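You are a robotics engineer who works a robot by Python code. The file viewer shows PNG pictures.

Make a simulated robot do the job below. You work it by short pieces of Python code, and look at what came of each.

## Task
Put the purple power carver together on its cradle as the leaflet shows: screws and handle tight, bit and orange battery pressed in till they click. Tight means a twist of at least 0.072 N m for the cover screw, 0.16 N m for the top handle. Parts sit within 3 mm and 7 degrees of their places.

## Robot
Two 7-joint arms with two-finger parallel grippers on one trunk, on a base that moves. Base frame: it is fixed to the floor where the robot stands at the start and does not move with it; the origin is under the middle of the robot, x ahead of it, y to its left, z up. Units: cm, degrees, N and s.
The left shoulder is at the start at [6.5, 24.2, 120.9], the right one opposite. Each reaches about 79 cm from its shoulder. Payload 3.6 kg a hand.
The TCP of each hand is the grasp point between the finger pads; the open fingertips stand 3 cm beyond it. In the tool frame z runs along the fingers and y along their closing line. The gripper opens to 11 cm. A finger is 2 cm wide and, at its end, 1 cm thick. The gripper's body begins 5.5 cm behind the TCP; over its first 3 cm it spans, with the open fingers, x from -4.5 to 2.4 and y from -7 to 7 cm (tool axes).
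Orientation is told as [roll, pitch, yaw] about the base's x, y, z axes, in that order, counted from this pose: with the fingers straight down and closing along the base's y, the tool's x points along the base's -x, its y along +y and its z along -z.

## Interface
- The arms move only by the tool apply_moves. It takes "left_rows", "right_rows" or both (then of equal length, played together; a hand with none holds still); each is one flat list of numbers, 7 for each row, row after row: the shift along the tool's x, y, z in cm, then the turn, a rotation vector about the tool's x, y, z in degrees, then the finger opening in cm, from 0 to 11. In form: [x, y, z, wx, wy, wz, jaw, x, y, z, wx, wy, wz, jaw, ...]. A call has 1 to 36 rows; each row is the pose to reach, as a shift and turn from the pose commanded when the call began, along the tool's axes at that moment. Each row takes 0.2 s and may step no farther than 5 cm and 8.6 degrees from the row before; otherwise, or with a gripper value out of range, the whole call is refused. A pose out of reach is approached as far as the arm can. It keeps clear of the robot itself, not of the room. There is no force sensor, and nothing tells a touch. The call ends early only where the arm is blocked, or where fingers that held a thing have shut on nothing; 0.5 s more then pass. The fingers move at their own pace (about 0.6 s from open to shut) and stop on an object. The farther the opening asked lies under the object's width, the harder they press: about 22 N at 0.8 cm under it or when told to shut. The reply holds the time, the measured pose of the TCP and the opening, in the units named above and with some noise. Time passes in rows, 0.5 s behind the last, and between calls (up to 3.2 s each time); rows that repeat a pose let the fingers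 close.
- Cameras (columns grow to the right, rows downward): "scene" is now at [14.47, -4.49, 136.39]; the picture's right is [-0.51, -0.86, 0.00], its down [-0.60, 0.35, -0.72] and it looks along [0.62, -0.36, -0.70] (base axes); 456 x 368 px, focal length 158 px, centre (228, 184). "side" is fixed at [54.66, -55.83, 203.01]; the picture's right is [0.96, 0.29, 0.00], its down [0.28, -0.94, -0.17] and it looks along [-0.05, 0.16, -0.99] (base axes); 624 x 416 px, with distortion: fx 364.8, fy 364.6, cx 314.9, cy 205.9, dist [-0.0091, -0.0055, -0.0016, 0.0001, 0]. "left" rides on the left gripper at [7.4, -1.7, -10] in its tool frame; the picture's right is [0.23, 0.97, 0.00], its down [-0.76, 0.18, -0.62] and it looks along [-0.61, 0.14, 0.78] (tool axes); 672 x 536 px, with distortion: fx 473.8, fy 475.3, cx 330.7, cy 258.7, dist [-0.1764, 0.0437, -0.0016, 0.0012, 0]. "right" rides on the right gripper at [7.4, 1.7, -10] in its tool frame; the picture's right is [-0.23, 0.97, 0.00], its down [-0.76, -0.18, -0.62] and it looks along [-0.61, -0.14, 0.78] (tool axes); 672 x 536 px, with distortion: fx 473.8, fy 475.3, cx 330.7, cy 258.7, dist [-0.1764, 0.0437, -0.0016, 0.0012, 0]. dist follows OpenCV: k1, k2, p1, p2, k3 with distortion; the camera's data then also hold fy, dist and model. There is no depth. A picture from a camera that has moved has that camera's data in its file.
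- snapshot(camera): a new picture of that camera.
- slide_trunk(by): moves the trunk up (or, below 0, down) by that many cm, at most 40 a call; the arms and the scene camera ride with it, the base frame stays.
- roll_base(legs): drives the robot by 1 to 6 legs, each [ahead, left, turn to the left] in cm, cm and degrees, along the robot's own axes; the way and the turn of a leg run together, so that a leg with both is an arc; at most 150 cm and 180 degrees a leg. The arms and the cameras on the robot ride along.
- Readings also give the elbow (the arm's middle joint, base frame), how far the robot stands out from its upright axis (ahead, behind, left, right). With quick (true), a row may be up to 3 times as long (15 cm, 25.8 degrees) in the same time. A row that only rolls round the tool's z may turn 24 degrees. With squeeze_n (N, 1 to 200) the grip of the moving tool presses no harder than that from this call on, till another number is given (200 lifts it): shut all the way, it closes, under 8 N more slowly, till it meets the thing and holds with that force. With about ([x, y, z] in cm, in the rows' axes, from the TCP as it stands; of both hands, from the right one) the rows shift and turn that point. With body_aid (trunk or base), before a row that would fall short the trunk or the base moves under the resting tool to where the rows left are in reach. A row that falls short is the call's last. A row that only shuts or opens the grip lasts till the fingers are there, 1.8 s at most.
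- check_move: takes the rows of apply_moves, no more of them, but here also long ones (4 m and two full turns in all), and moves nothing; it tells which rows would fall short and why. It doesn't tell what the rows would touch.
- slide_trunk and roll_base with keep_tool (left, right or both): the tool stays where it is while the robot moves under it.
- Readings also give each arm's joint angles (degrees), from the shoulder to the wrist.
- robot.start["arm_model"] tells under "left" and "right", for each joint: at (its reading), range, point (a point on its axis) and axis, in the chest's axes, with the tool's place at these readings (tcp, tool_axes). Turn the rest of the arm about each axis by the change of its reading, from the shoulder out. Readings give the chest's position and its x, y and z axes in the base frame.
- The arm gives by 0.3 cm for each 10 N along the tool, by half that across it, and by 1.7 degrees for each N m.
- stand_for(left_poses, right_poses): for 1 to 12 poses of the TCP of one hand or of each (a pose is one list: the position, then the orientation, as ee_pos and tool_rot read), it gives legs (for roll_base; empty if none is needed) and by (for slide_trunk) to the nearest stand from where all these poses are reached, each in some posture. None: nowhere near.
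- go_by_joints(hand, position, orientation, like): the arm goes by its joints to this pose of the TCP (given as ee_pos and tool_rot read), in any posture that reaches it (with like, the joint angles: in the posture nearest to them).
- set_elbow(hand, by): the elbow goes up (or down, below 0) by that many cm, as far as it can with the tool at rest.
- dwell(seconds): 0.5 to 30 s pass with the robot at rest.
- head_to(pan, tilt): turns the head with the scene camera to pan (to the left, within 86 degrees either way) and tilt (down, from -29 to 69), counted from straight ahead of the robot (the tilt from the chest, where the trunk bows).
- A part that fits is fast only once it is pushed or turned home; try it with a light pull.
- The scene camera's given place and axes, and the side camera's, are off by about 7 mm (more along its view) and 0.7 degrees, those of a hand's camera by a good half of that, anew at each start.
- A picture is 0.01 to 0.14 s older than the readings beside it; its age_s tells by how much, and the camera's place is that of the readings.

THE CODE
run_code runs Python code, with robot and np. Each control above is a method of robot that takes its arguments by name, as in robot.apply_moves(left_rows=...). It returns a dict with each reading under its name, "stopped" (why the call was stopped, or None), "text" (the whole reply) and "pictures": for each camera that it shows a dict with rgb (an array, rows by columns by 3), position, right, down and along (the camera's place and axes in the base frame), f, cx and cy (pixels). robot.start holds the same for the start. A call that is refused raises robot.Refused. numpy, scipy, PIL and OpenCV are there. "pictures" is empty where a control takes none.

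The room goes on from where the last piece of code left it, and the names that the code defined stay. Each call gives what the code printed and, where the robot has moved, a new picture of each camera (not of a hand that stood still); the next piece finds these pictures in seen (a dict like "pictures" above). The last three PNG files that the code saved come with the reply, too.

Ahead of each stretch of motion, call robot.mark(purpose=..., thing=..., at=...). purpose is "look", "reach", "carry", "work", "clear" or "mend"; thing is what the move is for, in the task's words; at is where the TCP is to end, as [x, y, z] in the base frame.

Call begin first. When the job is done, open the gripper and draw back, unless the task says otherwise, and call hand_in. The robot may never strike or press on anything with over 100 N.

Request:
begin()

```text
The code runs in /workdir/runs/start0.
t: 0.0
left_ee_pos: [41.09, -3.46, 131.15]
left_tool_rot: [0.0, 0.1, 0.0]
left_width: 10.97
left_joint angles: [142.0, 1.0, -96.9, 68.2, -90.7, 126.3, -155.8]
left_elbow: [28.89, 21.78, 142.67]
right_ee_pos: [28.21, -42.93, 121.09]
right_tool_rot: [0.1, 0.0, 0.1]
right_width: 10.99
right_joint angles: [32.4, 137.4, -16.8, 121.4, 163.9, -97.6, 39.6]
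right_elbow: [-0.5, -46.03, 142.29]
trunk travel left (down, up): [-32.5, 43.8]
robot x, y, heading: [0.07, -0.01, -0.0]
stands out: [46.5, 27.0, 29.7, 53.0]
chest position: [4.53, 0.03, 121.2]
chest axes: [[0.992, 0.0, -0.1264], [0.0, 1.0, 0.0002], [0.1264, -0.0002, 0.992]]
head pan, tilt: [-30.6, 44.2]
at 0 s; pictures: scene, right, left, side
```

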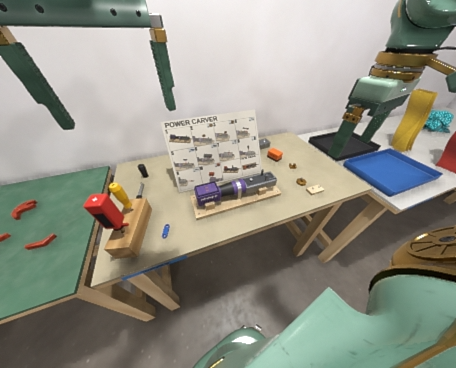

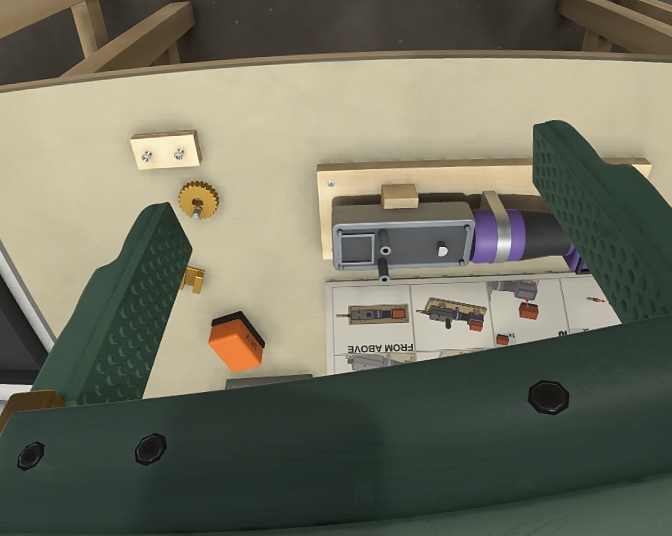

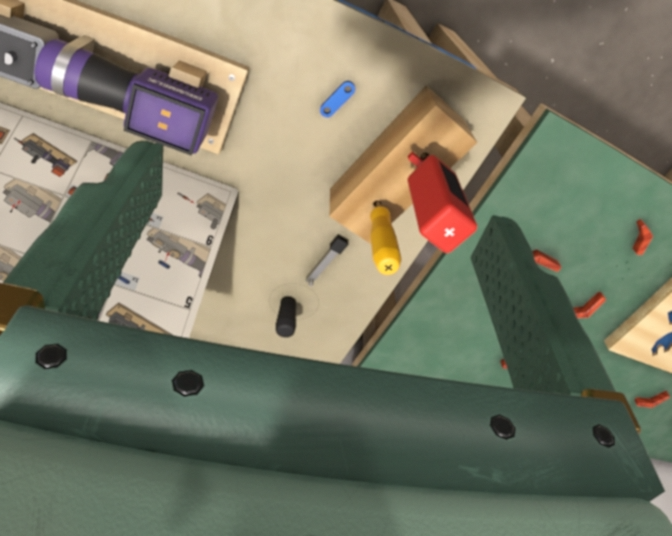

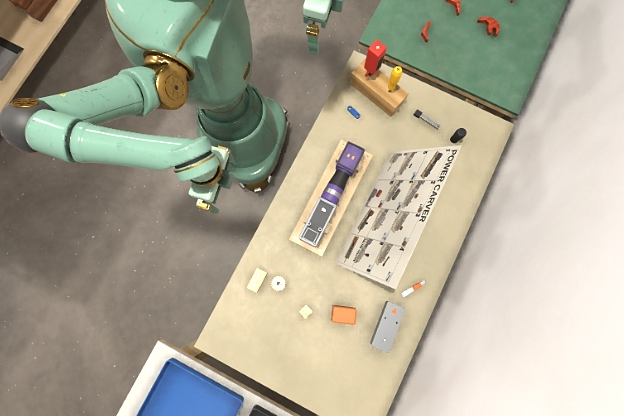

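```python
import numpy as np, cv2, os
from PIL import Image
print(os.getcwd())
print(robot.start.keys())
print(robot.start['text'])
print(robot.start['arm_model'])
P=robot.start['pictures']
for k,v in P.items():
    print(k,{a:(b if a!='rgb' else b.shape) for a,b in v.items()})
def crop(p,x0,y0,x1,y1,s,name):
    im=p['rgb'] if isinstance(p,dict) else p
    c=cv2.resize(im[y0:y1,x0:x1],None,fx=s,fy=s,interpolation=cv2.INTER_CUBIC)
    Image.fromarray(c).save(name)
crop(P['scene'],150,100,340,230,6,'a.png')
crop(P['side'],230,130,480,370,4,'b.png')
crop(P['right'],110,110,672,400,2,'c.png')
```

```text
/workdir/runs/start0
dict_keys(['stopped', 'text', 't', 'left_ee_pos', 'left_tool_rot', 'left_width', 'left_joint angles', 'left_elbow', 'right_ee_pos', 'right_tool_rot', 'right_width', 'right_joint angles', 'right_elbow', 'trunk travel left (down, up)', 'robot x, y, heading', 'stands out', 'chest position', 'chest axes', 'head pan, tilt', 'pictures', 'arm_model'])
t: 0.0
left_ee_pos: [41.09, -3.46, 131.15]
left_tool_rot: [0.0, 0.1, 0.0]
left_width: 10.97
left_joint angles: [142.0, 1.0, -96.9, 68.2, -90.7, 126.3, -155.8]
left_elbow: [28.89, 21.78, 142.67]
right_ee_pos: [28.21, -42.93, 121.09]
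right_tool_rot: [0.1, 0.0, 0.1]
right_width: 10.99
right_joint angles: [32.4, 137.4, -16.8, 121.4, 163.9, -97.6, 39.6]
right_elbow: [-0.5, -46.03, 142.29]
trunk travel left (down, up): [-32.5, 43.8]
robot x, y, heading: [0.07, -0.01, -0.0]
stands out: [46.5, 27.0, 29.7, 53.0]
chest position: [4.53, 0.03, 121.2]
chest axes: [[0.992, 0.0, -0.1264], [0.0, 1.0, 0.0002], [0.1264, -0.0002, 0.992]]
head pan, tilt: [-30.6, 44.2]
{'left': {'at': [142.01, 1.02, -96.95, 68.16, -90.69, 126.28, -155.82], 'range': [[-66.0, 170.0], [-23.0, 147.0], [-147.0, 147.0], [2.0, 144.0], [-164.0, 164.0], [-164.0, 164.0], [-172.0, 172.0]], 'point': [[1.95, 17.39, 0.02], [1.95, 24.2, 0.02], [7.71, 24.36, 7.39], [21.46, 21.86, 24.43], [26.02, 14.56, 28.82], [32.43, -3.36, 33.46], [33.13, -3.36, 28.0]], 'axis': [[0.0, -1.0, 0.0002], [-0.7883, 0.0001, 0.6153], [-0.6152, -0.0179, -0.7882], [0.7812, 0.1208, -0.6125], [-0.3274, 0.9146, -0.2371], [0.2883, 0.7902, 0.5407], [-0.1265, 0.0003, 0.992]], 'slides': [False, False, False, False, False, False, False], 'tcp': [34.84, -3.36, 14.61], 'tool_axes': [[-0.992, -0.0003, -0.1265], [-0.0003, 1.0, -0.0004], [0.1265, -0.0003, -0.992]]}, 'right': {'at': [32.43, 137.41, -16.82, 121.4, 163.86, -97.6, 39.64], 'range': [[-66.0, 170.0], [-23.0, 147.0], [-147.0, 147.0], [2.0, 144.0], [-164.0, 164.0], [-164.0, 164.0], [-172.0, 172.0]], 'point': [[1.95, -17.34, 0.03], [1.95, -24.15, 0.03], [-1.75, -30.48, 5.84], [-7.71, -45.88, 20.43], [1.77, -46.31, 22.26], [21.06, -42.97, 21.75], [21.75, -42.97, 16.29]], 'axis': [[0.0, -1.0, 0.0002], [-0.8438, -0.0001, -0.5366], [-0.3951, -0.6766, 0.6214], [-0.1035, 0.7049, 0.7017], [0.985, 0.1708, -0.0263], [0.612, -0.6666, -0.4255], [0.1269, -0.0007, -0.9919]], 'slides': [False, False, False, False, False, False, False], 'tcp': [23.47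, -42.98, 2.9], 'tool_axes': [[-0.9919, -0.001, -0.1269], [-0.0009, 1.0, -0.0008], [0.1269, -0.0007, -0.9919]]}}
scene {'position': array([ 14.47,  -4.49, 136.39]), 'right': array([-0.5084, -0.8611,  0.    ]), 'down': array([-0.6005,  0.3545, -0.7168]), 'along': array([ 0.6172, -0.3644, -0.6973]), 'f': 158.5, 'cx': 228.0, 'cy': 184.0, 'age_s': 0.085, 'rgb': (368, 456, 3)}
right {'position': array([ 20.94, -41.3 , 131.02]), 'right': array([2.266e-01, 9.740e-01, 5.000e-04]), 'down': array([ 0.7613, -0.1774,  0.6237]), 'along': array([ 0.6076, -0.141 , -0.7817]), 'f': 473.8, 'cx': 330.7, 'cy': 258.7, 'fy': 475.3, 'dist': array([-0.1764,  0.0437, -0.0016,  0.0012,  0.    ]), 'model': 'radial', 'age_s': 0.093, 'rgb': (536, 672, 3)}
left {'position': array([ 33.73,  -5.19, 141.24]), 'right': array([-2.259e-01,  9.742e-01, -3.000e-04]), 'down': array([0.7623, 0.177 , 0.6225]), 'along': array([ 0.6065,  0.1404, -0.7826]), 'f': 473.8, 'cx': 330.7, 'cy': 258.7, 'fy': 475.3, 'dist': array([-0.1764,  0.0437, -0.0016,  0.0012,  0.    ]), 'model': 'radial', 'age_s': 0.083, 'rgb': (536, 672, 3)}
side {'position': array([ 54.66, -55.83, 203.01]), 'right': array([0.9585, 0.2851, 0.    ]), 'down': array([ 0.281 , -0.9446, -0.1697]), 'along': array([-0.0484,  0.1627, -0.9855]), 'f': 364.8, 'cx': 314.9, 'cy': 205.9, 'fy': 364.6, 'dist': array([-0.0091, -0.0055, -0.0016,  0.0001,  0.    ]), 'model': 'radial', 'age_s': 0.084, 'rgb': (416, 624, 3)}
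at 0 s; pictures: a.png, b.png, c.png
```

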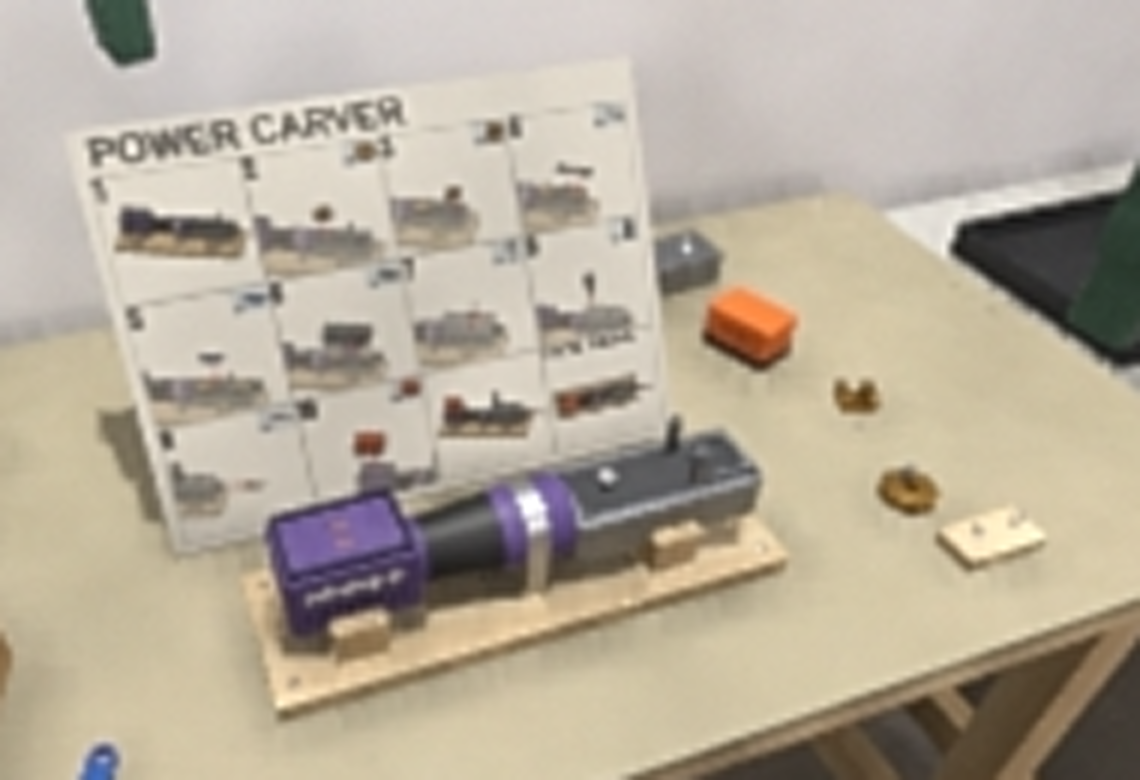

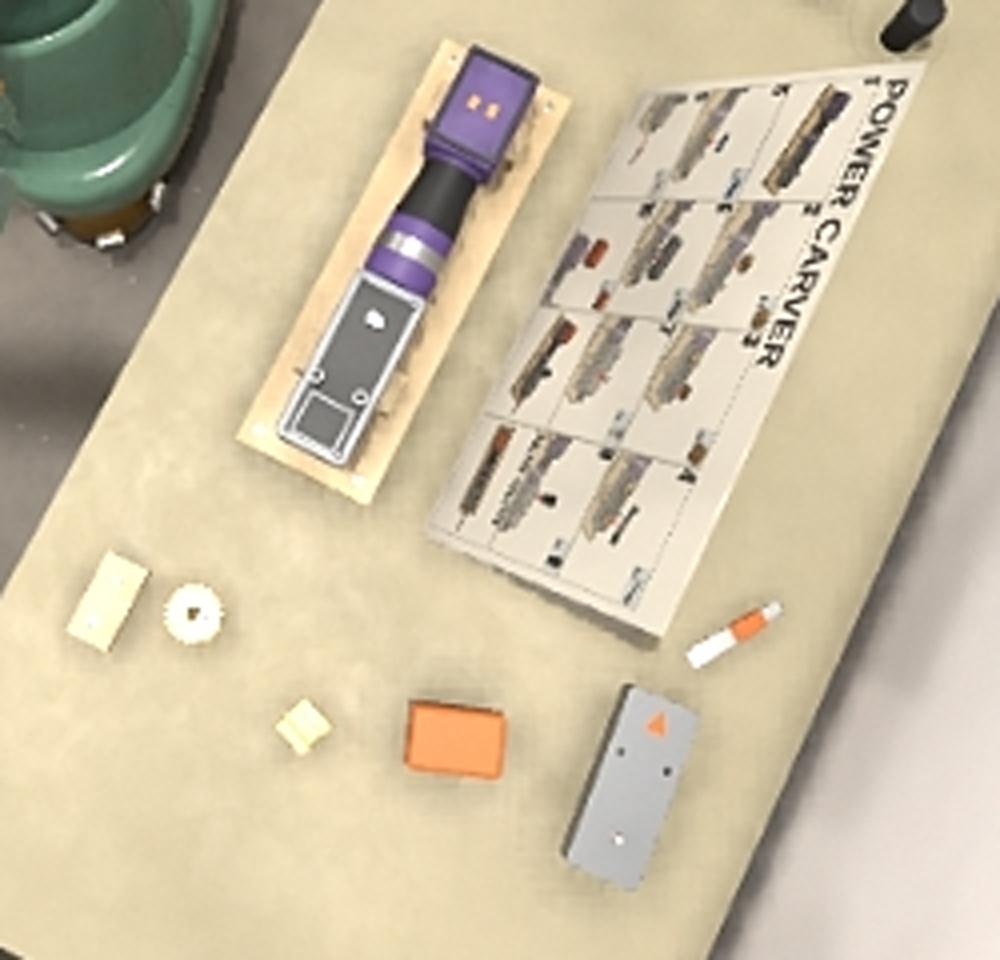

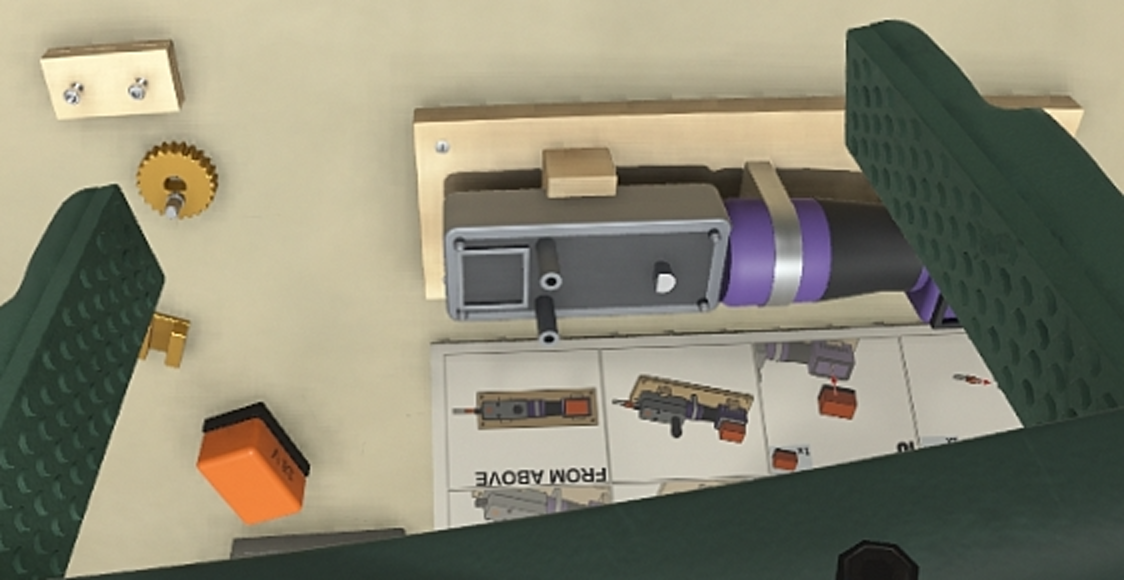

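```python
from scipy.spatial.transform import Rotation as Rot
np.set_printoptions(precision=2,suppress=True,linewidth=150)
R0=np.diag([-1.,1,-1])
def rpy2R(r): return Rot.from_euler('xyz',r,degrees=True).as_matrix()@R0
def R2rpy(R): return Rot.from_matrix(R@R0.T).as_euler('xyz',degrees=True)
def Kof(p): return np.array([[p['f'],0,p['cx']],[0,p.get('fy',p['f']),p['cy']],[0,0,1.]])
def Dof(p): return np.array(p.get('dist',np.zeros(5)),float)
def Rc(p): return np.array([p['right'],p['down'],p['along']],float).T
def ray(p,uv):
    n=cv2.undistortPointsIter(np.array([[uv]],float),Kof(p),Dof(p),None,None,(3,50,1e-9))[0,0]
    d=Rc(p)@np.array([n[0],n[1],1]); return np.array(p['position'],float),d/np.linalg.norm(d)
def onz(p,uv,z):
    o,d=ray(p,uv); return o+d*(z-o[2])/d[2]
def proj(p,X):
    X=np.atleast_2d(np.array(X,float)); c=(X-p['position'])@Rc(p)
    uv,_=cv2.projectPoints(c,np.zeros(3),np.zeros(3),Kof(p),Dof(p)); return uv[:,0]
def tri(*obs):
    A=np.zeros((3,3));b=np.zeros(3);rs=[]
    for p,uv in obs:
        o,d=ray(p,uv);M=np.eye(3)-np.outer(d,d);A+=M;b+=M@o;rs.append((o,M))
    X=np.linalg.solve(A,b)
    return X,np.array([np.linalg.norm(M@(X-o)) for o,M in rs])
S0=P
sd=lambda x,y:((x+.5)/4-.5+230,(y+.5)/4-.5+130)
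rt=lambda x,y:((x+.5)/2-.5+110,(y+.5)/2-.5+110)
sc=lambda x,y:((x+.5)/6-.5+150,(y+.5)/6-.5+100)
print('cradle screw',tri((P['side'],sd(262,431)),(P['right'],rt(442,147)),(P['scene'],sc(764,548))))
print('shaft',tri((P['side'],sd(375,319)),(P['right'],rt(665,283)),(P['scene'],sc(607,474))))
print('post1',tri((P['side'],sd(316,375)),(P['right'],rt(551,281))))
print('post2',tri((P['side'],sd(360,397)),(P['right'],rt(549,339)),(P['scene'],sc(675,421))))
print('gear',tri((P['side'],sd(194,614)),(P['right'],rt(177,184)),(P['scene'],sc(908,487))))
print('leaf BR',tri((P['side'],sd(427,535)),(P['right'],rt(431,343))))
print('leaf TR',tri((P['side'],sd(661,637)),(P['scene'],sc(630,58))))
print('leaf TL',tri((P['side'],sd(925,62)),(P['scene'],sc(68,134))))
print('leaf BL',tri((P['side'],sd(642,91)),(P['scene'],sc(176,554)),(P['left'],(237,189))))
print('cradle screw2',tri((P['side'],sd(453,58)),(P['left'],(232,76)),(P['scene'],sc(293,682))))
crop(P['side'],335,30,480,160,7,'a.png')
crop(P['left'],260,60,540,350,3.5,'b.png')
crop(P['scene'],70,150,190,270,8,'c.png')
```

```text
cradle screw (array([ 45.65, -47.7 ,  85.14]), array([0.39, 0.78, 0.59]))
shaft (array([ 52.01, -37.35,  92.38]), array([0.51, 0.75, 0.46]))
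post1 (array([ 49.15, -43.02,  94.78]), array([0.56, 0.56]))
post2 (array([ 52.73, -43.66,  94.08]), array([0.49, 0.79, 0.53]))
gear (array([ 44.96, -63.21,  84.31]), array([0.42, 0.59, 0.26]))
leaf BR (array([ 60.96, -51.8 ,  83.89]), array([0.46, 0.46]))
leaf TR (array([ 75.29, -54.93, 109.58]), array([0., 0.]))
leaf TL (array([ 82.84, -13.43, 109.68]), array([0.06, 0.06]))
leaf BL (array([ 68.57, -10.57,  83.41]), array([0.6 , 0.34, 0.67]))
cradle screw2 (array([ 52.32, -13.07,  84.68]), array([0.47, 0.75, 0.31]))
at 0 s; pictures: a.png, b.png, c.png
```

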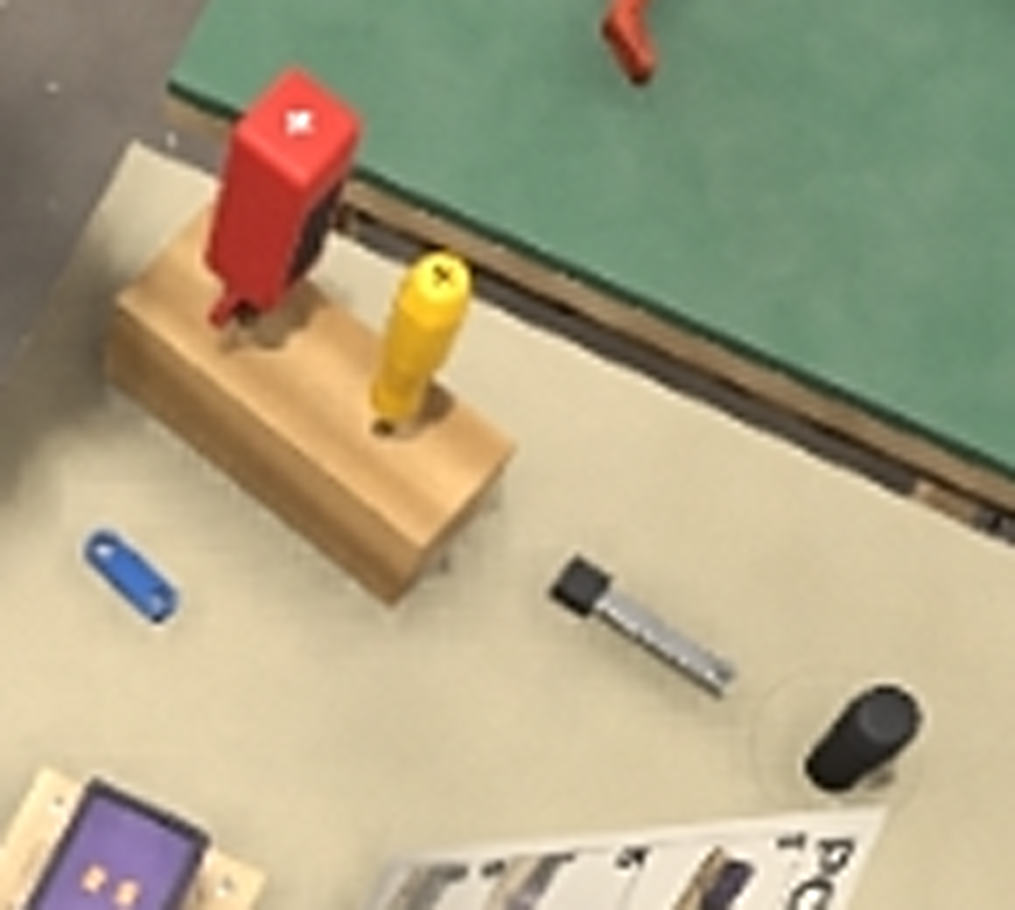

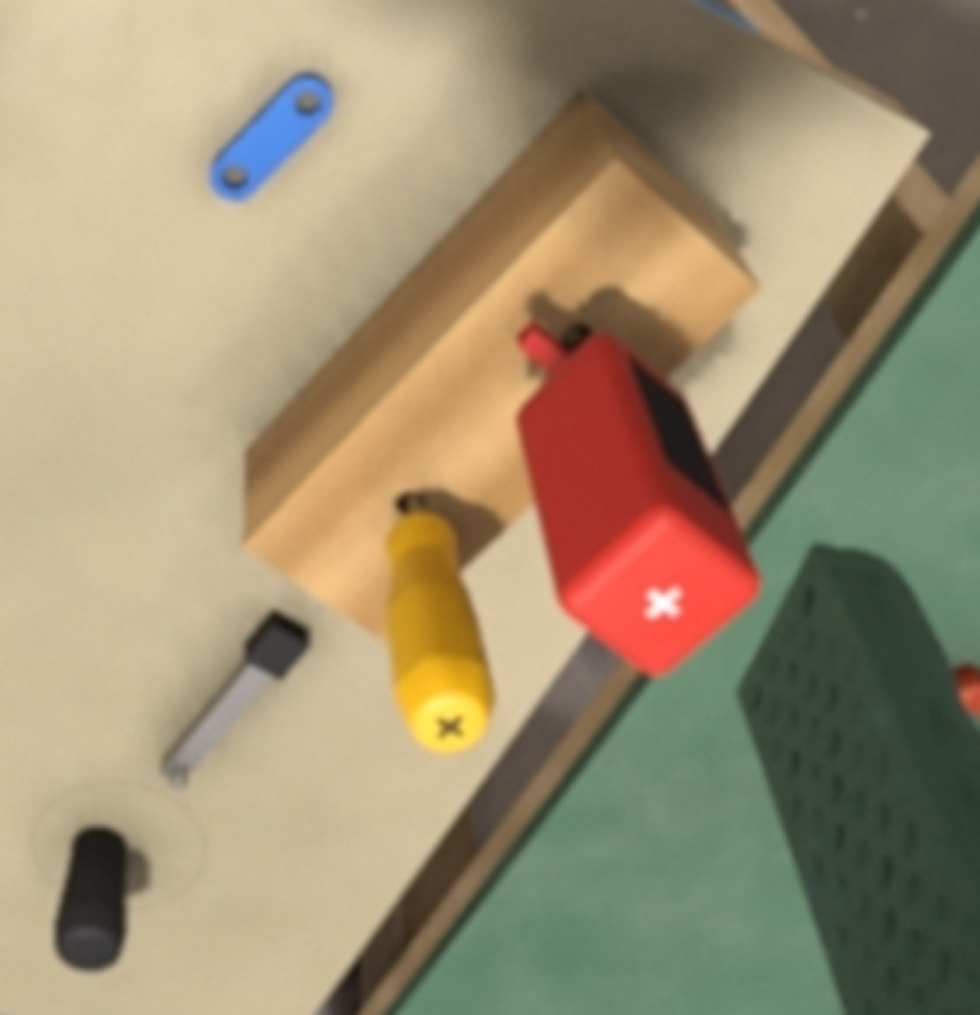

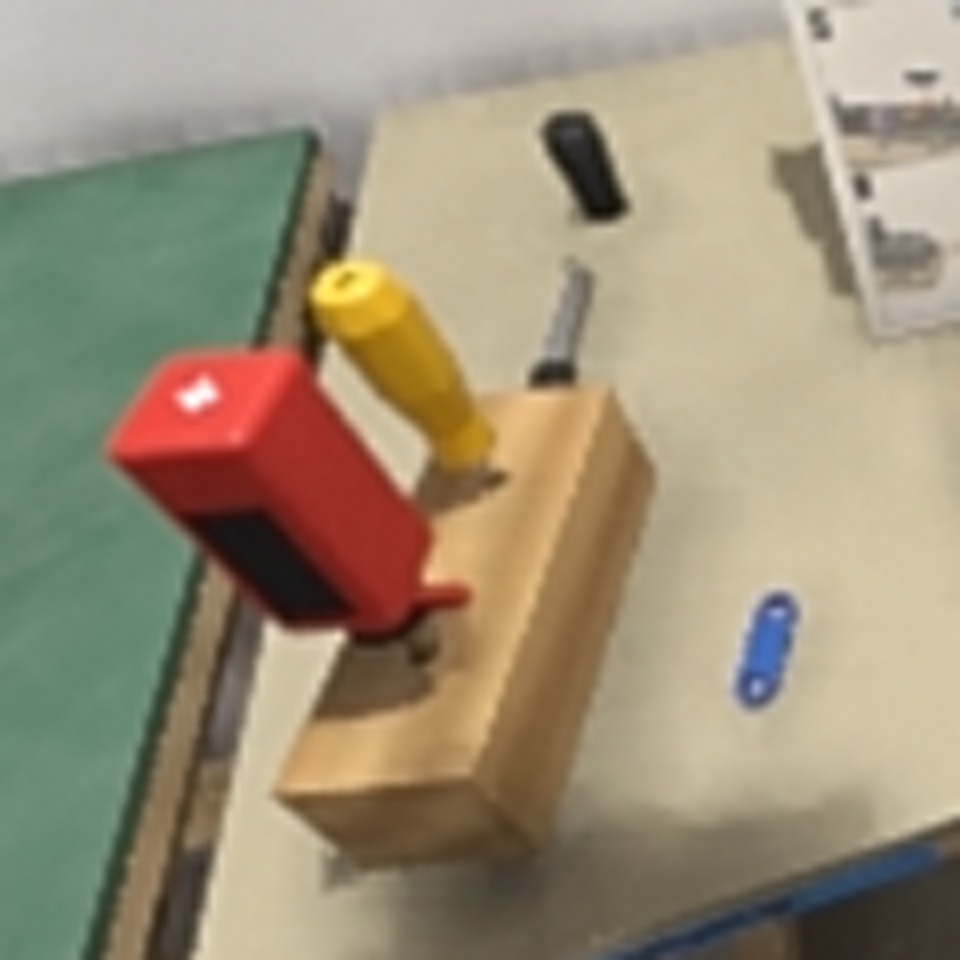

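```python
ZT=83.5
th=np.radians(-10.6); U=np.array([np.cos(th),np.sin(th),0]); V=np.array([-np.sin(th),np.cos(th),0]); Z=np.array([0,0,1.])
uv=lambda X:np.array([X@U,X@V,X[2]])
W=lambda u,v,z:u*U+v*V+z*Z
for n,px,z in [('tabFL',(354,50),ZT),('tabFR',(196,344),ZT),('tabBL',(514,124),ZT),('link',(353.5,112),84),('plhead',(417.6,113.3),85),('plend',(438,127),84.5),('handle',(454,139),84),('gear',(278,283),84.3),('guide',(305.5,311),84.5),('batt',(343.5,314.6),88),('cover',(388,326.5),86),('bit',(413.5,288),84),('screws',(257,280),85)]:
    X=onz(P['side'],px,z);print(n,X,uv(X))
for n,o in [('red',((P['side'],(377.3,47)),(P['left'],(449,232)),(P['scene'],(94,199)))),('yel',((P['side'],(398,68.6)),(P['left'],(388,267)),(P['scene'],(113,184.5)))),('handle',((P['side'],(461.5,132)),(P['left'],(285.5,330)),(P['scene'],(140.5,165))))]:
    X,e=tri(*o);print(n,X,uv(X),e)
import inspect
print([m for m in dir(robot) if not m.startswith('_')])
y=-10.6
for nm,kw in [('gear+guide+seat',dict(right_poses=[[45,-63,86,0,0,y],[53,-70,86,0,0,y],[52,-37,94,0,0,y]])),
   ('cover',dict(right_poses=[[80,-67,87,0,0,y],[52,-40,96,0,0,y]])),
   ('bit',dict(right_poses=[[85,-53,86,0,0,y],[50,-52,94,0,0,y]])),
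   ('handle',dict(left_poses=[[85,0,90,0,0,y],[52,-40,100,0,0,y]]))]:
    try: print(nm,robot.stand_for(**kw))
    except Exception as e: print(nm,e)
```

```text
tabFL [46.05 22.34 83.5 ] [41.16 30.43 83.5 ]
tabFR [ 25.63 -88.85  83.5 ] [ 41.54 -82.62  83.5 ]
tabBL [106.78  11.16  83.5 ] [102.9   30.62  83.5 ]
link [52.22 -0.74 84.  ] [51.46  8.88 84.  ]
plhead [73.47  4.63 85.  ] [71.37 18.07 85.  ]
plend [81.45  2.04 84.5 ] [79.69 16.99 84.5 ]
handle [87.82 -0.37 84.  ] [86.39 15.8  84.  ]
gear [ 44.67 -63.53  84.3 ] [ 55.59 -54.23  84.3 ]
guide [ 55.58 -69.3   84.5 ] [ 67.38 -57.89  84.5 ]
batt [ 66.96 -66.62  88.  ] [ 78.08 -53.16  88.  ]
cover [ 81.32 -66.33  86.  ] [ 92.14 -50.24  86.  ]
bit [ 86.58 -52.74  84.  ] [ 94.8  -35.91  84.  ]
screws [ 38.06 -64.5   85.  ] [ 49.27 -56.4   85.  ]
red [ 54.4   10.92 106.05] [ 51.46  20.74 106.05] [0.6  0.95 0.63]
yel [ 61.99   7.71 103.13] [ 59.51  18.98 103.13] [0.44 0.81 0.55]
handle [88.25  0.3  90.06] [86.69 16.53 90.06] [0.48 0.5  0.44]
['Refused', 'start']
gear+guide+seat {'stopped': None, 'text': 'legs: [[15.0, -15.0, 0.0]]\nby: 0.0', 'legs': [[15.0, -15.0, 0.0]], 'by': 0.0, 'pictures': {}}
cover {'stopped': None, 'text': 'legs: [[22.5, -37.5, 0.0], [0.0, 0.0, 15.0]]\nby: 0.0', 'legs': [[22.5, -37.5, 0.0], [0.0, 0.0, 15.0]], 'by': 0.0, 'pictures': {}}
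bit {'stopped': None, 'text': 'legs: [[30.0, -7.5, 0.0], [0.0, 0.0, 30.0]]\nby: 0.0', 'legs': [[30.0, -7.5, 0.0], [0.0, 0.0, 30.0]], 'by': 0.0, 'pictures': {}}
handle {'stopped': None, 'text': 'legs: [[30.0, -15.0, 0.0], [0.0, 0.0, -15.0]]\nby: 0.0', 'legs': [[30.0, -15.0, 0.0], [0.0, 0.0, -15.0]], 'by': 0.0, 'pictures': {}}
at 0 s; pictures: scene, side
```

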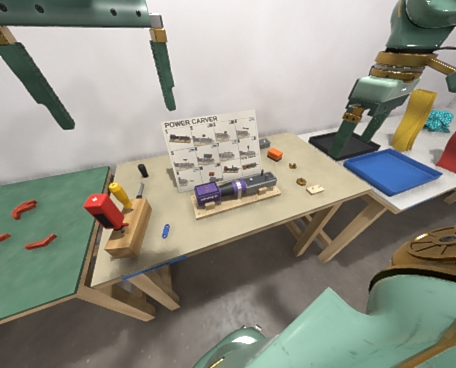

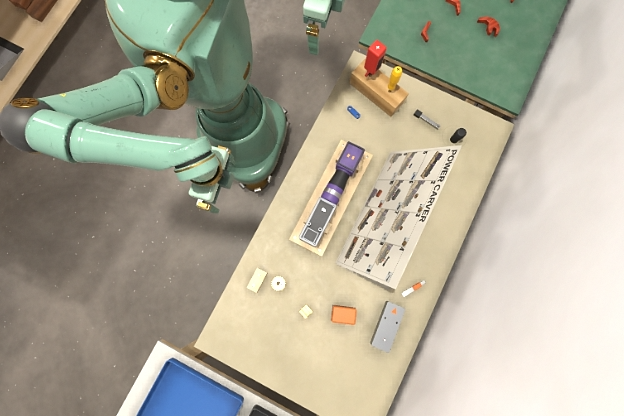

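```python
from scipy.optimize import least_squares
from scipy.spatial.transform import Slerp
AM=robot.start['arm_model']
last=dict(robot.start)
def chest(r=None):
    r=r or last
    return np.array(r['chest position'],float),np.array(r['chest axes'],float).T
def fk_c(h,q,pts=False):
    m=AM[h];R=np.eye(3);t=np.zeros(3);ps=[]
    for i in range(7):
        a=np.array(m['axis'][i]);a=a/np.linalg.norm(a);p=np.array(m['point'][i])
        ps.append(R@p+t)
        Ri=Rot.from_rotvec(a*np.radians(q[i]-m['at'][i])).as_matrix()
        t=t+R@(p-Ri@p);R=R@Ri
    out=(R@np.array(m['tcp'])+t,R@np.array(m['tool_axes']).T)
    return out+(np.array(ps),) if pts else out
def fk(h,q,ch=None):
    c,C=ch or chest();p,R,ps=fk_c(h,q,True);return C@p+c,C@R,ps@C.T+c
for h in('left','right'):
    p,R,ps=fk(h,last[h+'_joint angles']);print(p,R2rpy(R),np.linalg.norm(ps[3]-ps[1]),np.linalg.norm(ps[5]-ps[3]),np.linalg.norm(p-ps[5]))
r=robot.snapshot(camera='right');print(r['text'],r.keys())
for i in range(4):
    r=robot.snapshot(camera='right');print(r['pictures']['right']['position'],r['pictures']['right']['along'].tolist(),np.abs(r['pictures']['right']['rgb'].astype(int)-P['right']['rgb']).mean())
yw=-10.6
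pose=lambda u,v,z,yy=0,pp=0:list(map(float,W(u,v,z)))+[0,pp,yw+yy]
print(robot.stand_for(right_poses=[pose(55.6,-54,86),pose(67.4,-58,86),pose(58,-30,94),pose(78,-53,88)],left_poses=[pose(51.5,9,86),pose(75,17.5,86),pose(58,-33,95),pose(51.5,20.7,103),pose(58,-33,115)]))
print(robot.stand_for(right_poses=[pose(55.6,-54,86),pose(92,-50,87),pose(58,-30,94),pose(94.8,-36,86)],left_poses=[pose(51.5,9,86),pose(86.5,16,89),pose(58,-33,95),pose(51.5,20.7,103),pose(58,-33,115)]))
```

```text
[ 40.9   -3.36 131.28] [ 0.01  0.01 -0.03] 31.33697969292483 28.947420404001225 19.00382608232826
[ 28.18 -42.93 121.09] [ 0.01 -0.01  0.11] 31.331776389353845 28.947419834170603 19.00382871745983
taken dict_keys(['stopped', 'text', 'taken', 'pictures'])
[ 20.94 -41.3  131.02] [0.6076, -0.141, -0.7817] 10.394265650912105
[ 20.94 -41.3  131.02] [0.6076, -0.141, -0.7817] 3.847732135453684
[ 20.94 -41.3  131.02] [0.6076, -0.141, -0.7817] 2.157565039386401
[ 20.94 -41.3  131.02] [0.6076, -0.141, -0.7817] 5.380655317164179
{'stopped': None, 'text': 'legs: [[22.5, -30.0, 0.0], [0.0, 0.0, -15.0]]\nby: 0.0', 'legs': [[22.5, -30.0, 0.0], [0.0, 0.0, -15.0]], 'by': 0.0, 'pictures': {}}
{'stopped': None, 'text': 'legs: None\nby: None', 'legs': None, 'by': None, 'pictures': {}}
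at 0 s; pictures: scene, side
```

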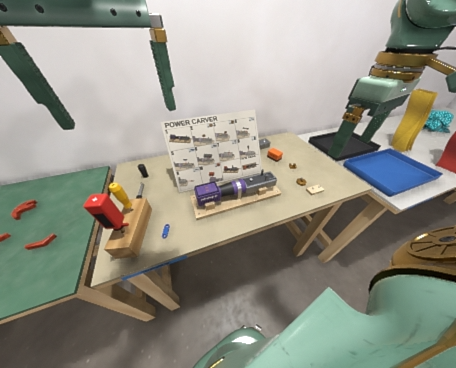

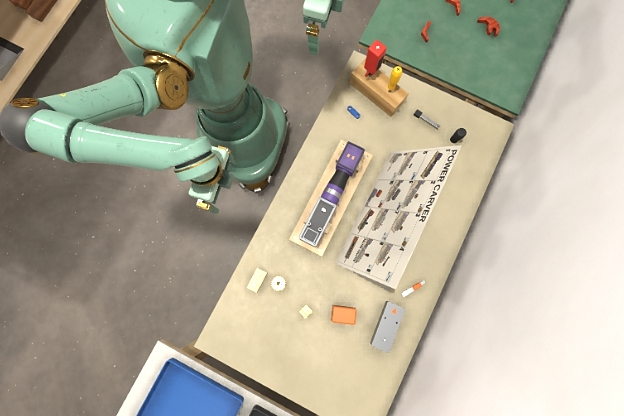

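```python
def snap(c,n=4):
    ims=[]
    for i in range(n):
        p=robot.snapshot(camera=c)['pictures'][c];ims.append(p['rgb'].astype(np.float32))
    p=dict(p);p['rgb']=np.clip(np.mean(ims,0)+.5,0,255).astype(np.uint8);return p
SD0=snap('side',12)
def rectify(p,O,ex,ey,w,h,s):
    xs,ys=np.meshgrid((np.arange(int(w*s)))/s,(np.arange(int(h*s)))/s)
    X=O+xs[...,None]*ex+ys[...,None]*ey
    c=(X-p['position'])@Rc(p);x=c[...,0]/c[...,2];y=c[...,1]/c[...,2];k1,k2,p1,p2,k3=Dof(p)
    r2=x*x+y*y;g=1+k1*r2+k2*r2*r2
    xd=x*g+2*p1*x*y+p2*(r2+2*x*x);yd=y*g+p1*(r2+2*y*y)+2*p2*x*y;K=Kof(p)
    return cv2.remap(p['rgb'],(K[0,0]*xd+K[0,2]).astype(np.float32),(K[1,1]*yd+K[1,2]).astype(np.float32),cv2.INTER_CUBIC)
TL=np.array([82.84,-13.43,109.68]);TR=np.array([75.29,-54.93,109.58]);BL=np.array([68.57,-10.57,83.41])
ex=(TR-TL)/np.linalg.norm(TR-TL);ey=(BL-TL)/np.linalg.norm(BL-TL)
Image.fromarray(rectify(SD0,TL-ex-ey,ex,ey,44,32,28)).save('a.png')
im=cv2.resize(SD0['rgb'],None,fx=2,fy=2,interpolation=cv2.INTER_CUBIC)
t=np.linspace(0,6.3,60)
for z,rr,c in[(80,15,(255,0,0)),(10,27,(0,0,255)),(50,15,(255,255,0))]:
    cv2.polylines(im,[(proj(SD0,np.c_[rr*np.cos(t),rr*np.sin(t),z+0*t])*2).astype(np.int32)],False,c,1)
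Image.fromarray(im).save('b.png')
SC0=snap('scene',6);crop(SC0,0,0,456,368,2.6,'c.png')
R00=snap('right',6);L00=snap('left',6)
```

```text
at 0 s; pictures: a.png, b.png, c.png
```

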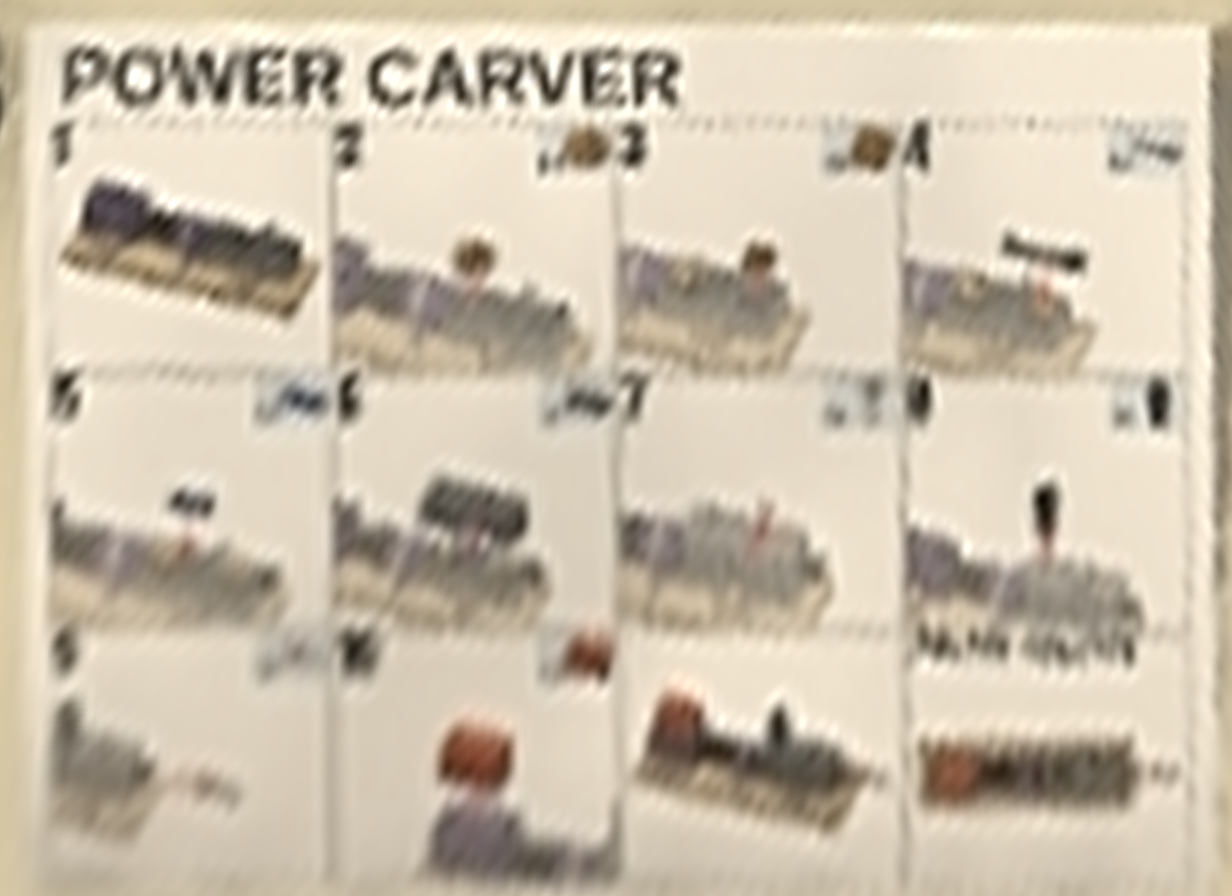

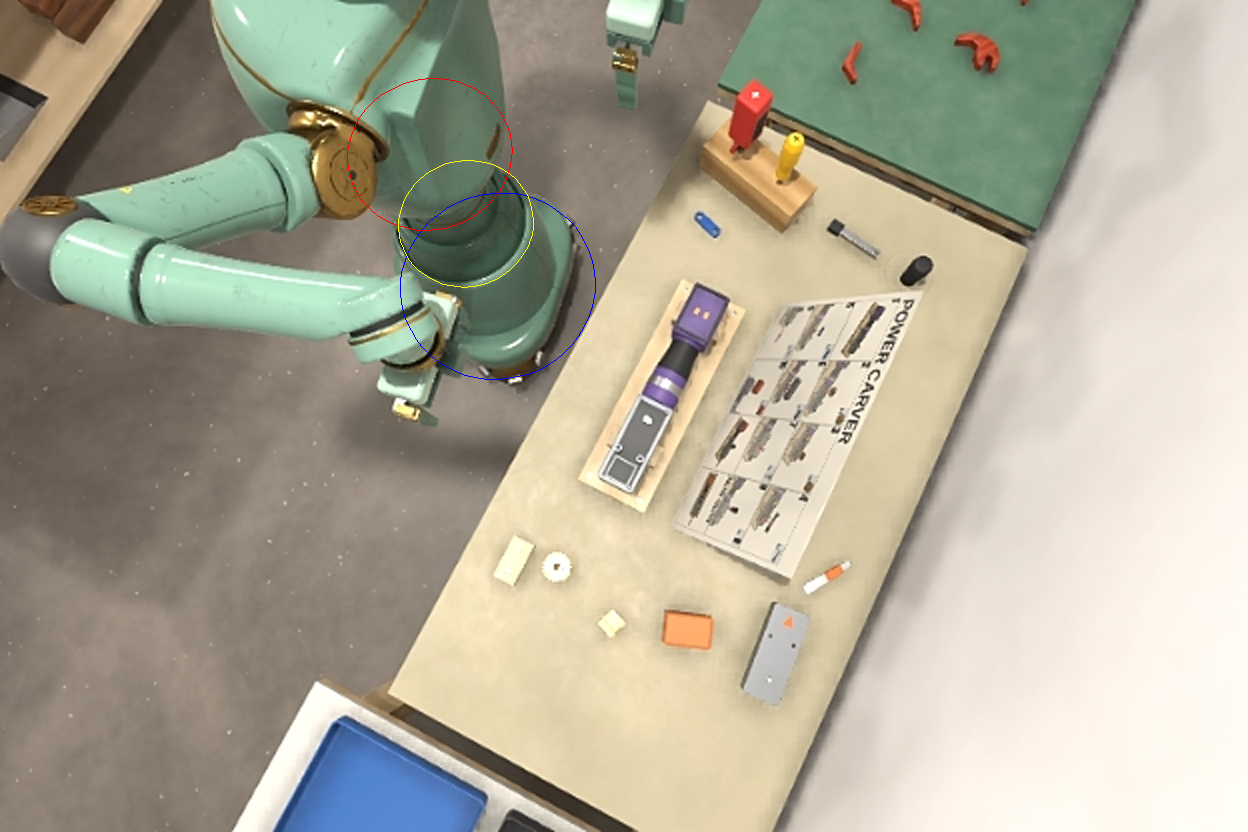

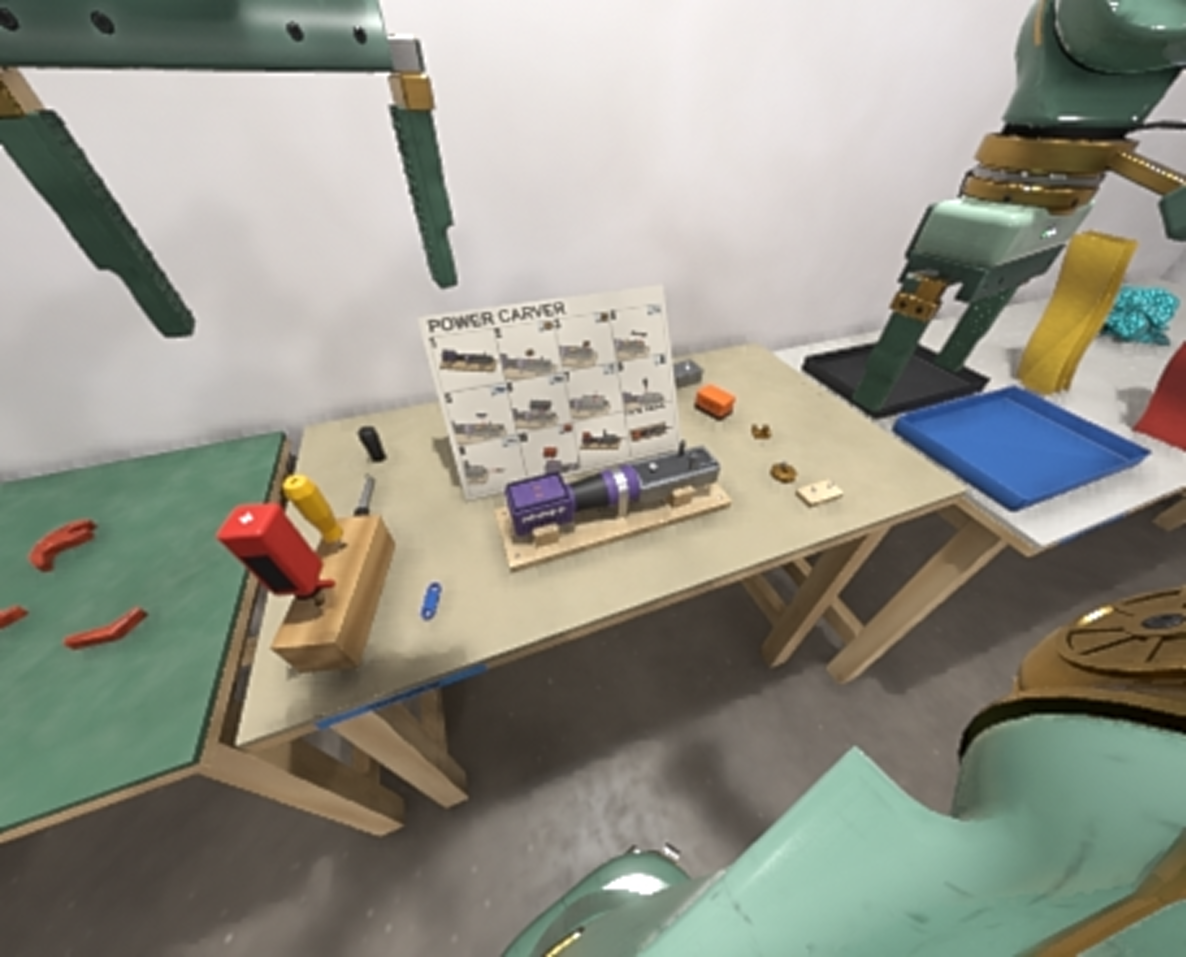

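```python
cmd={};LOG=[]
def meas(h,r=None):
    r=r or last;return np.array(r[h+'_ee_pos'],float),rpy2R(r[h+'_tool_rot'])
def sync(hs=('left','right')):
    for h in hs:
        p,R=meas(h);cmd[h]=[p,R,cmd[h][2] if h in cmd else 11.]
sync()
def upd(r):
    for k,v in r.items():
        if k!='pictures': last[k]=v
    LOG.append({k:v for k,v in r.items() if k!='pictures'});return r
TF=np.array([U,V,Z]).T   # table axes
def RT(yaw=0,pitch=0,roll=0): return TF@rpy2R([roll,pitch,yaw])
def rpyT(R): return R2rpy(TF.T@R)
def show(hs=('left','right')):
    print('t',last['t'],'stopped',last['stopped'])
    for h in hs:
        p,R=meas(h);print(h,'uvz',uv(p),'rpyT',rpyT(R),'w',last[h+'_width'],'err',uv(p-cmd[h][0]),np.degrees(TF.T@Rot.from_matrix(R@cmd[h][1].T).as_rotvec()),'\n   q',last[h+'_joint angles'],'elb',uv(np.array(last[h+'_elbow'])))
tgt=W(20,-26,0)
robot.mark(purpose='reach',thing='power carver parts',at=list(map(float,W(48.2,-69,121))))
# one arc leg: displacement given along the robot's own (turning) axes
a=th; Mx=np.array([[np.sin(a)/a,-(1-np.cos(a))/a],[(1-np.cos(a))/a,np.sin(a)/a]])
leg=np.linalg.solve(Mx,tgt[:2]);print(leg,tgt)
r=upd(robot.roll_base(legs=[[float(leg[0]),float(leg[1]),-10.6]]));print(r['text']);sync();show()
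```

```text
[ 17.54 -27.78] [ 14.88 -29.24   0.  ]
t: 2.4
left_ee_pos: [55.11, -40.47, 131.11]
left_tool_rot: [0.1, 0.0, -10.3]
left_width: 10.97
left_joint angles: [142.0, 0.9, -97.0, 68.1, -90.7, 126.4, -155.9]
left_elbow: [47.72, -13.05, 142.7]
right_ee_pos: [35.56, -77.22, 120.94]
right_tool_rot: [0.1, 0.1, -10.2]
right_width: 10.99
right_joint angles: [32.4, 137.4, -16.8, 121.4, 163.9, -97.6, 39.6]
right_elbow: [6.79, -75.03, 142.51]
trunk travel left (down, up): [-32.5, 43.8]
robot x, y, heading: [15.48, -29.22, -10.4]
stands out: [46.8, 31.3, 29.5, 53.2]
chest position: [19.86, -30.55, 121.18]
chest axes: [[0.9759, -0.1767, -0.1278], [0.1784, 0.984, 0.0015], [0.1255, -0.0243, 0.9918]]
head pan, tilt: [-30.6, 44.2]
t 2.4 stopped None
left uvz [ 61.61 -29.64 131.11] rpyT [0.1 0.  0.3] w 10.97 err [0. 0. 0.] [0. 0. 0.] 
   q [142.0, 0.9, -97.0, 68.1, -90.7, 126.4, -155.9] elb [ 49.31  -4.05 142.7 ]
right uvz [ 49.16 -69.36 120.94] rpyT [0.1 0.1 0.4] w 10.99 err [0. 0. 0.] [0. 0. 0.] 
   q [32.4, 137.4, -16.8, 121.4, 163.9, -97.6, 39.6] elb [ 20.48 -72.5  142.51]
at 2 s; pictures: scene, right, left, side
```

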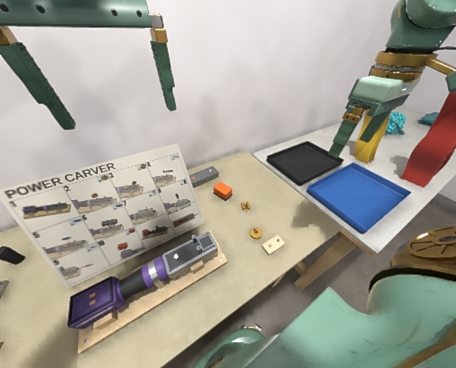

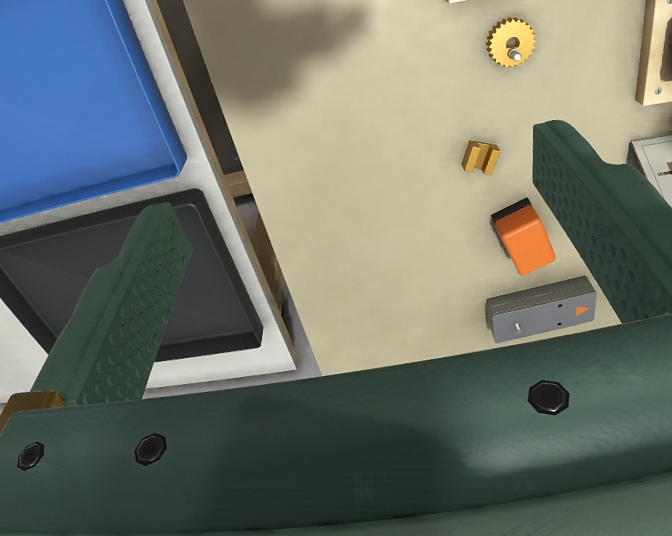

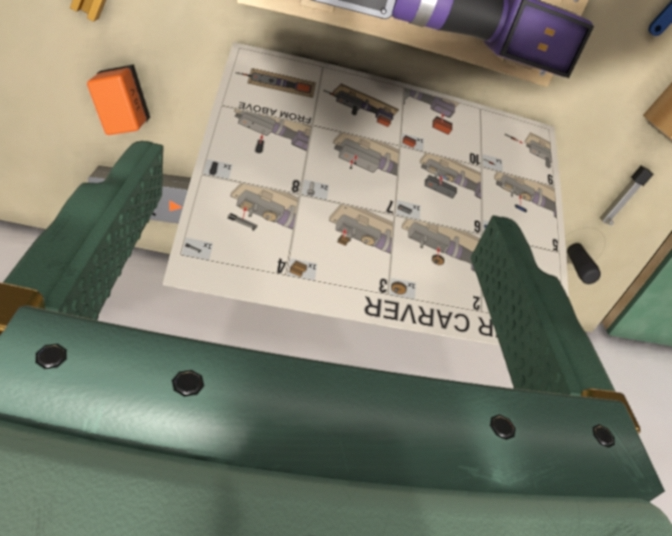

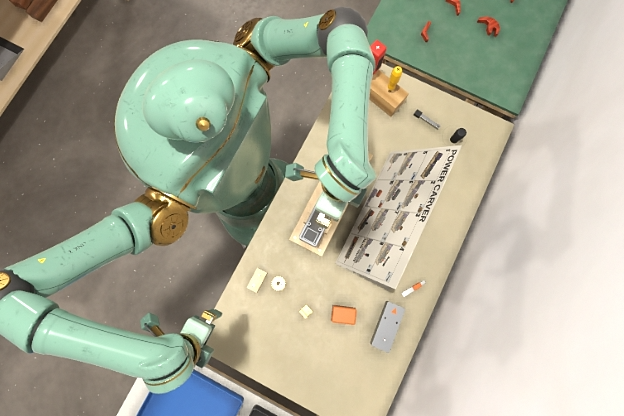

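```python
VW={}
def view(h,name,n=6):
    p=snap(h,n)
    if h in('left','right'):
        p['tcp']=meas(h);p['hand']=h;p['cmd']=(cmd[h][0].copy(),cmd[h][1].copy());p['w']=last[h+'_width']
    VW[name]=p;return p
L1=view('left','L1',10);R1=view('right','R1');C1=view('scene','C1',8)
def sharp(im,s,a=1.0):
    f=im.astype(np.float32);return np.clip(f+a*(f-cv2.GaussianBlur(f,(0,0),s)),0,255).astype(np.uint8)
Image.fromarray(sharp(rectify(L1,TL-ex-ey,ex,ey,44,32,32),5,1.2)).save('a.png')
crop(R1,420,0,672,360,3.2,'b.png')
crop(C1,0,130,300,360,4.5,'c.png')
```

```text
at 2 s; pictures: a.png, b.png, c.png
```

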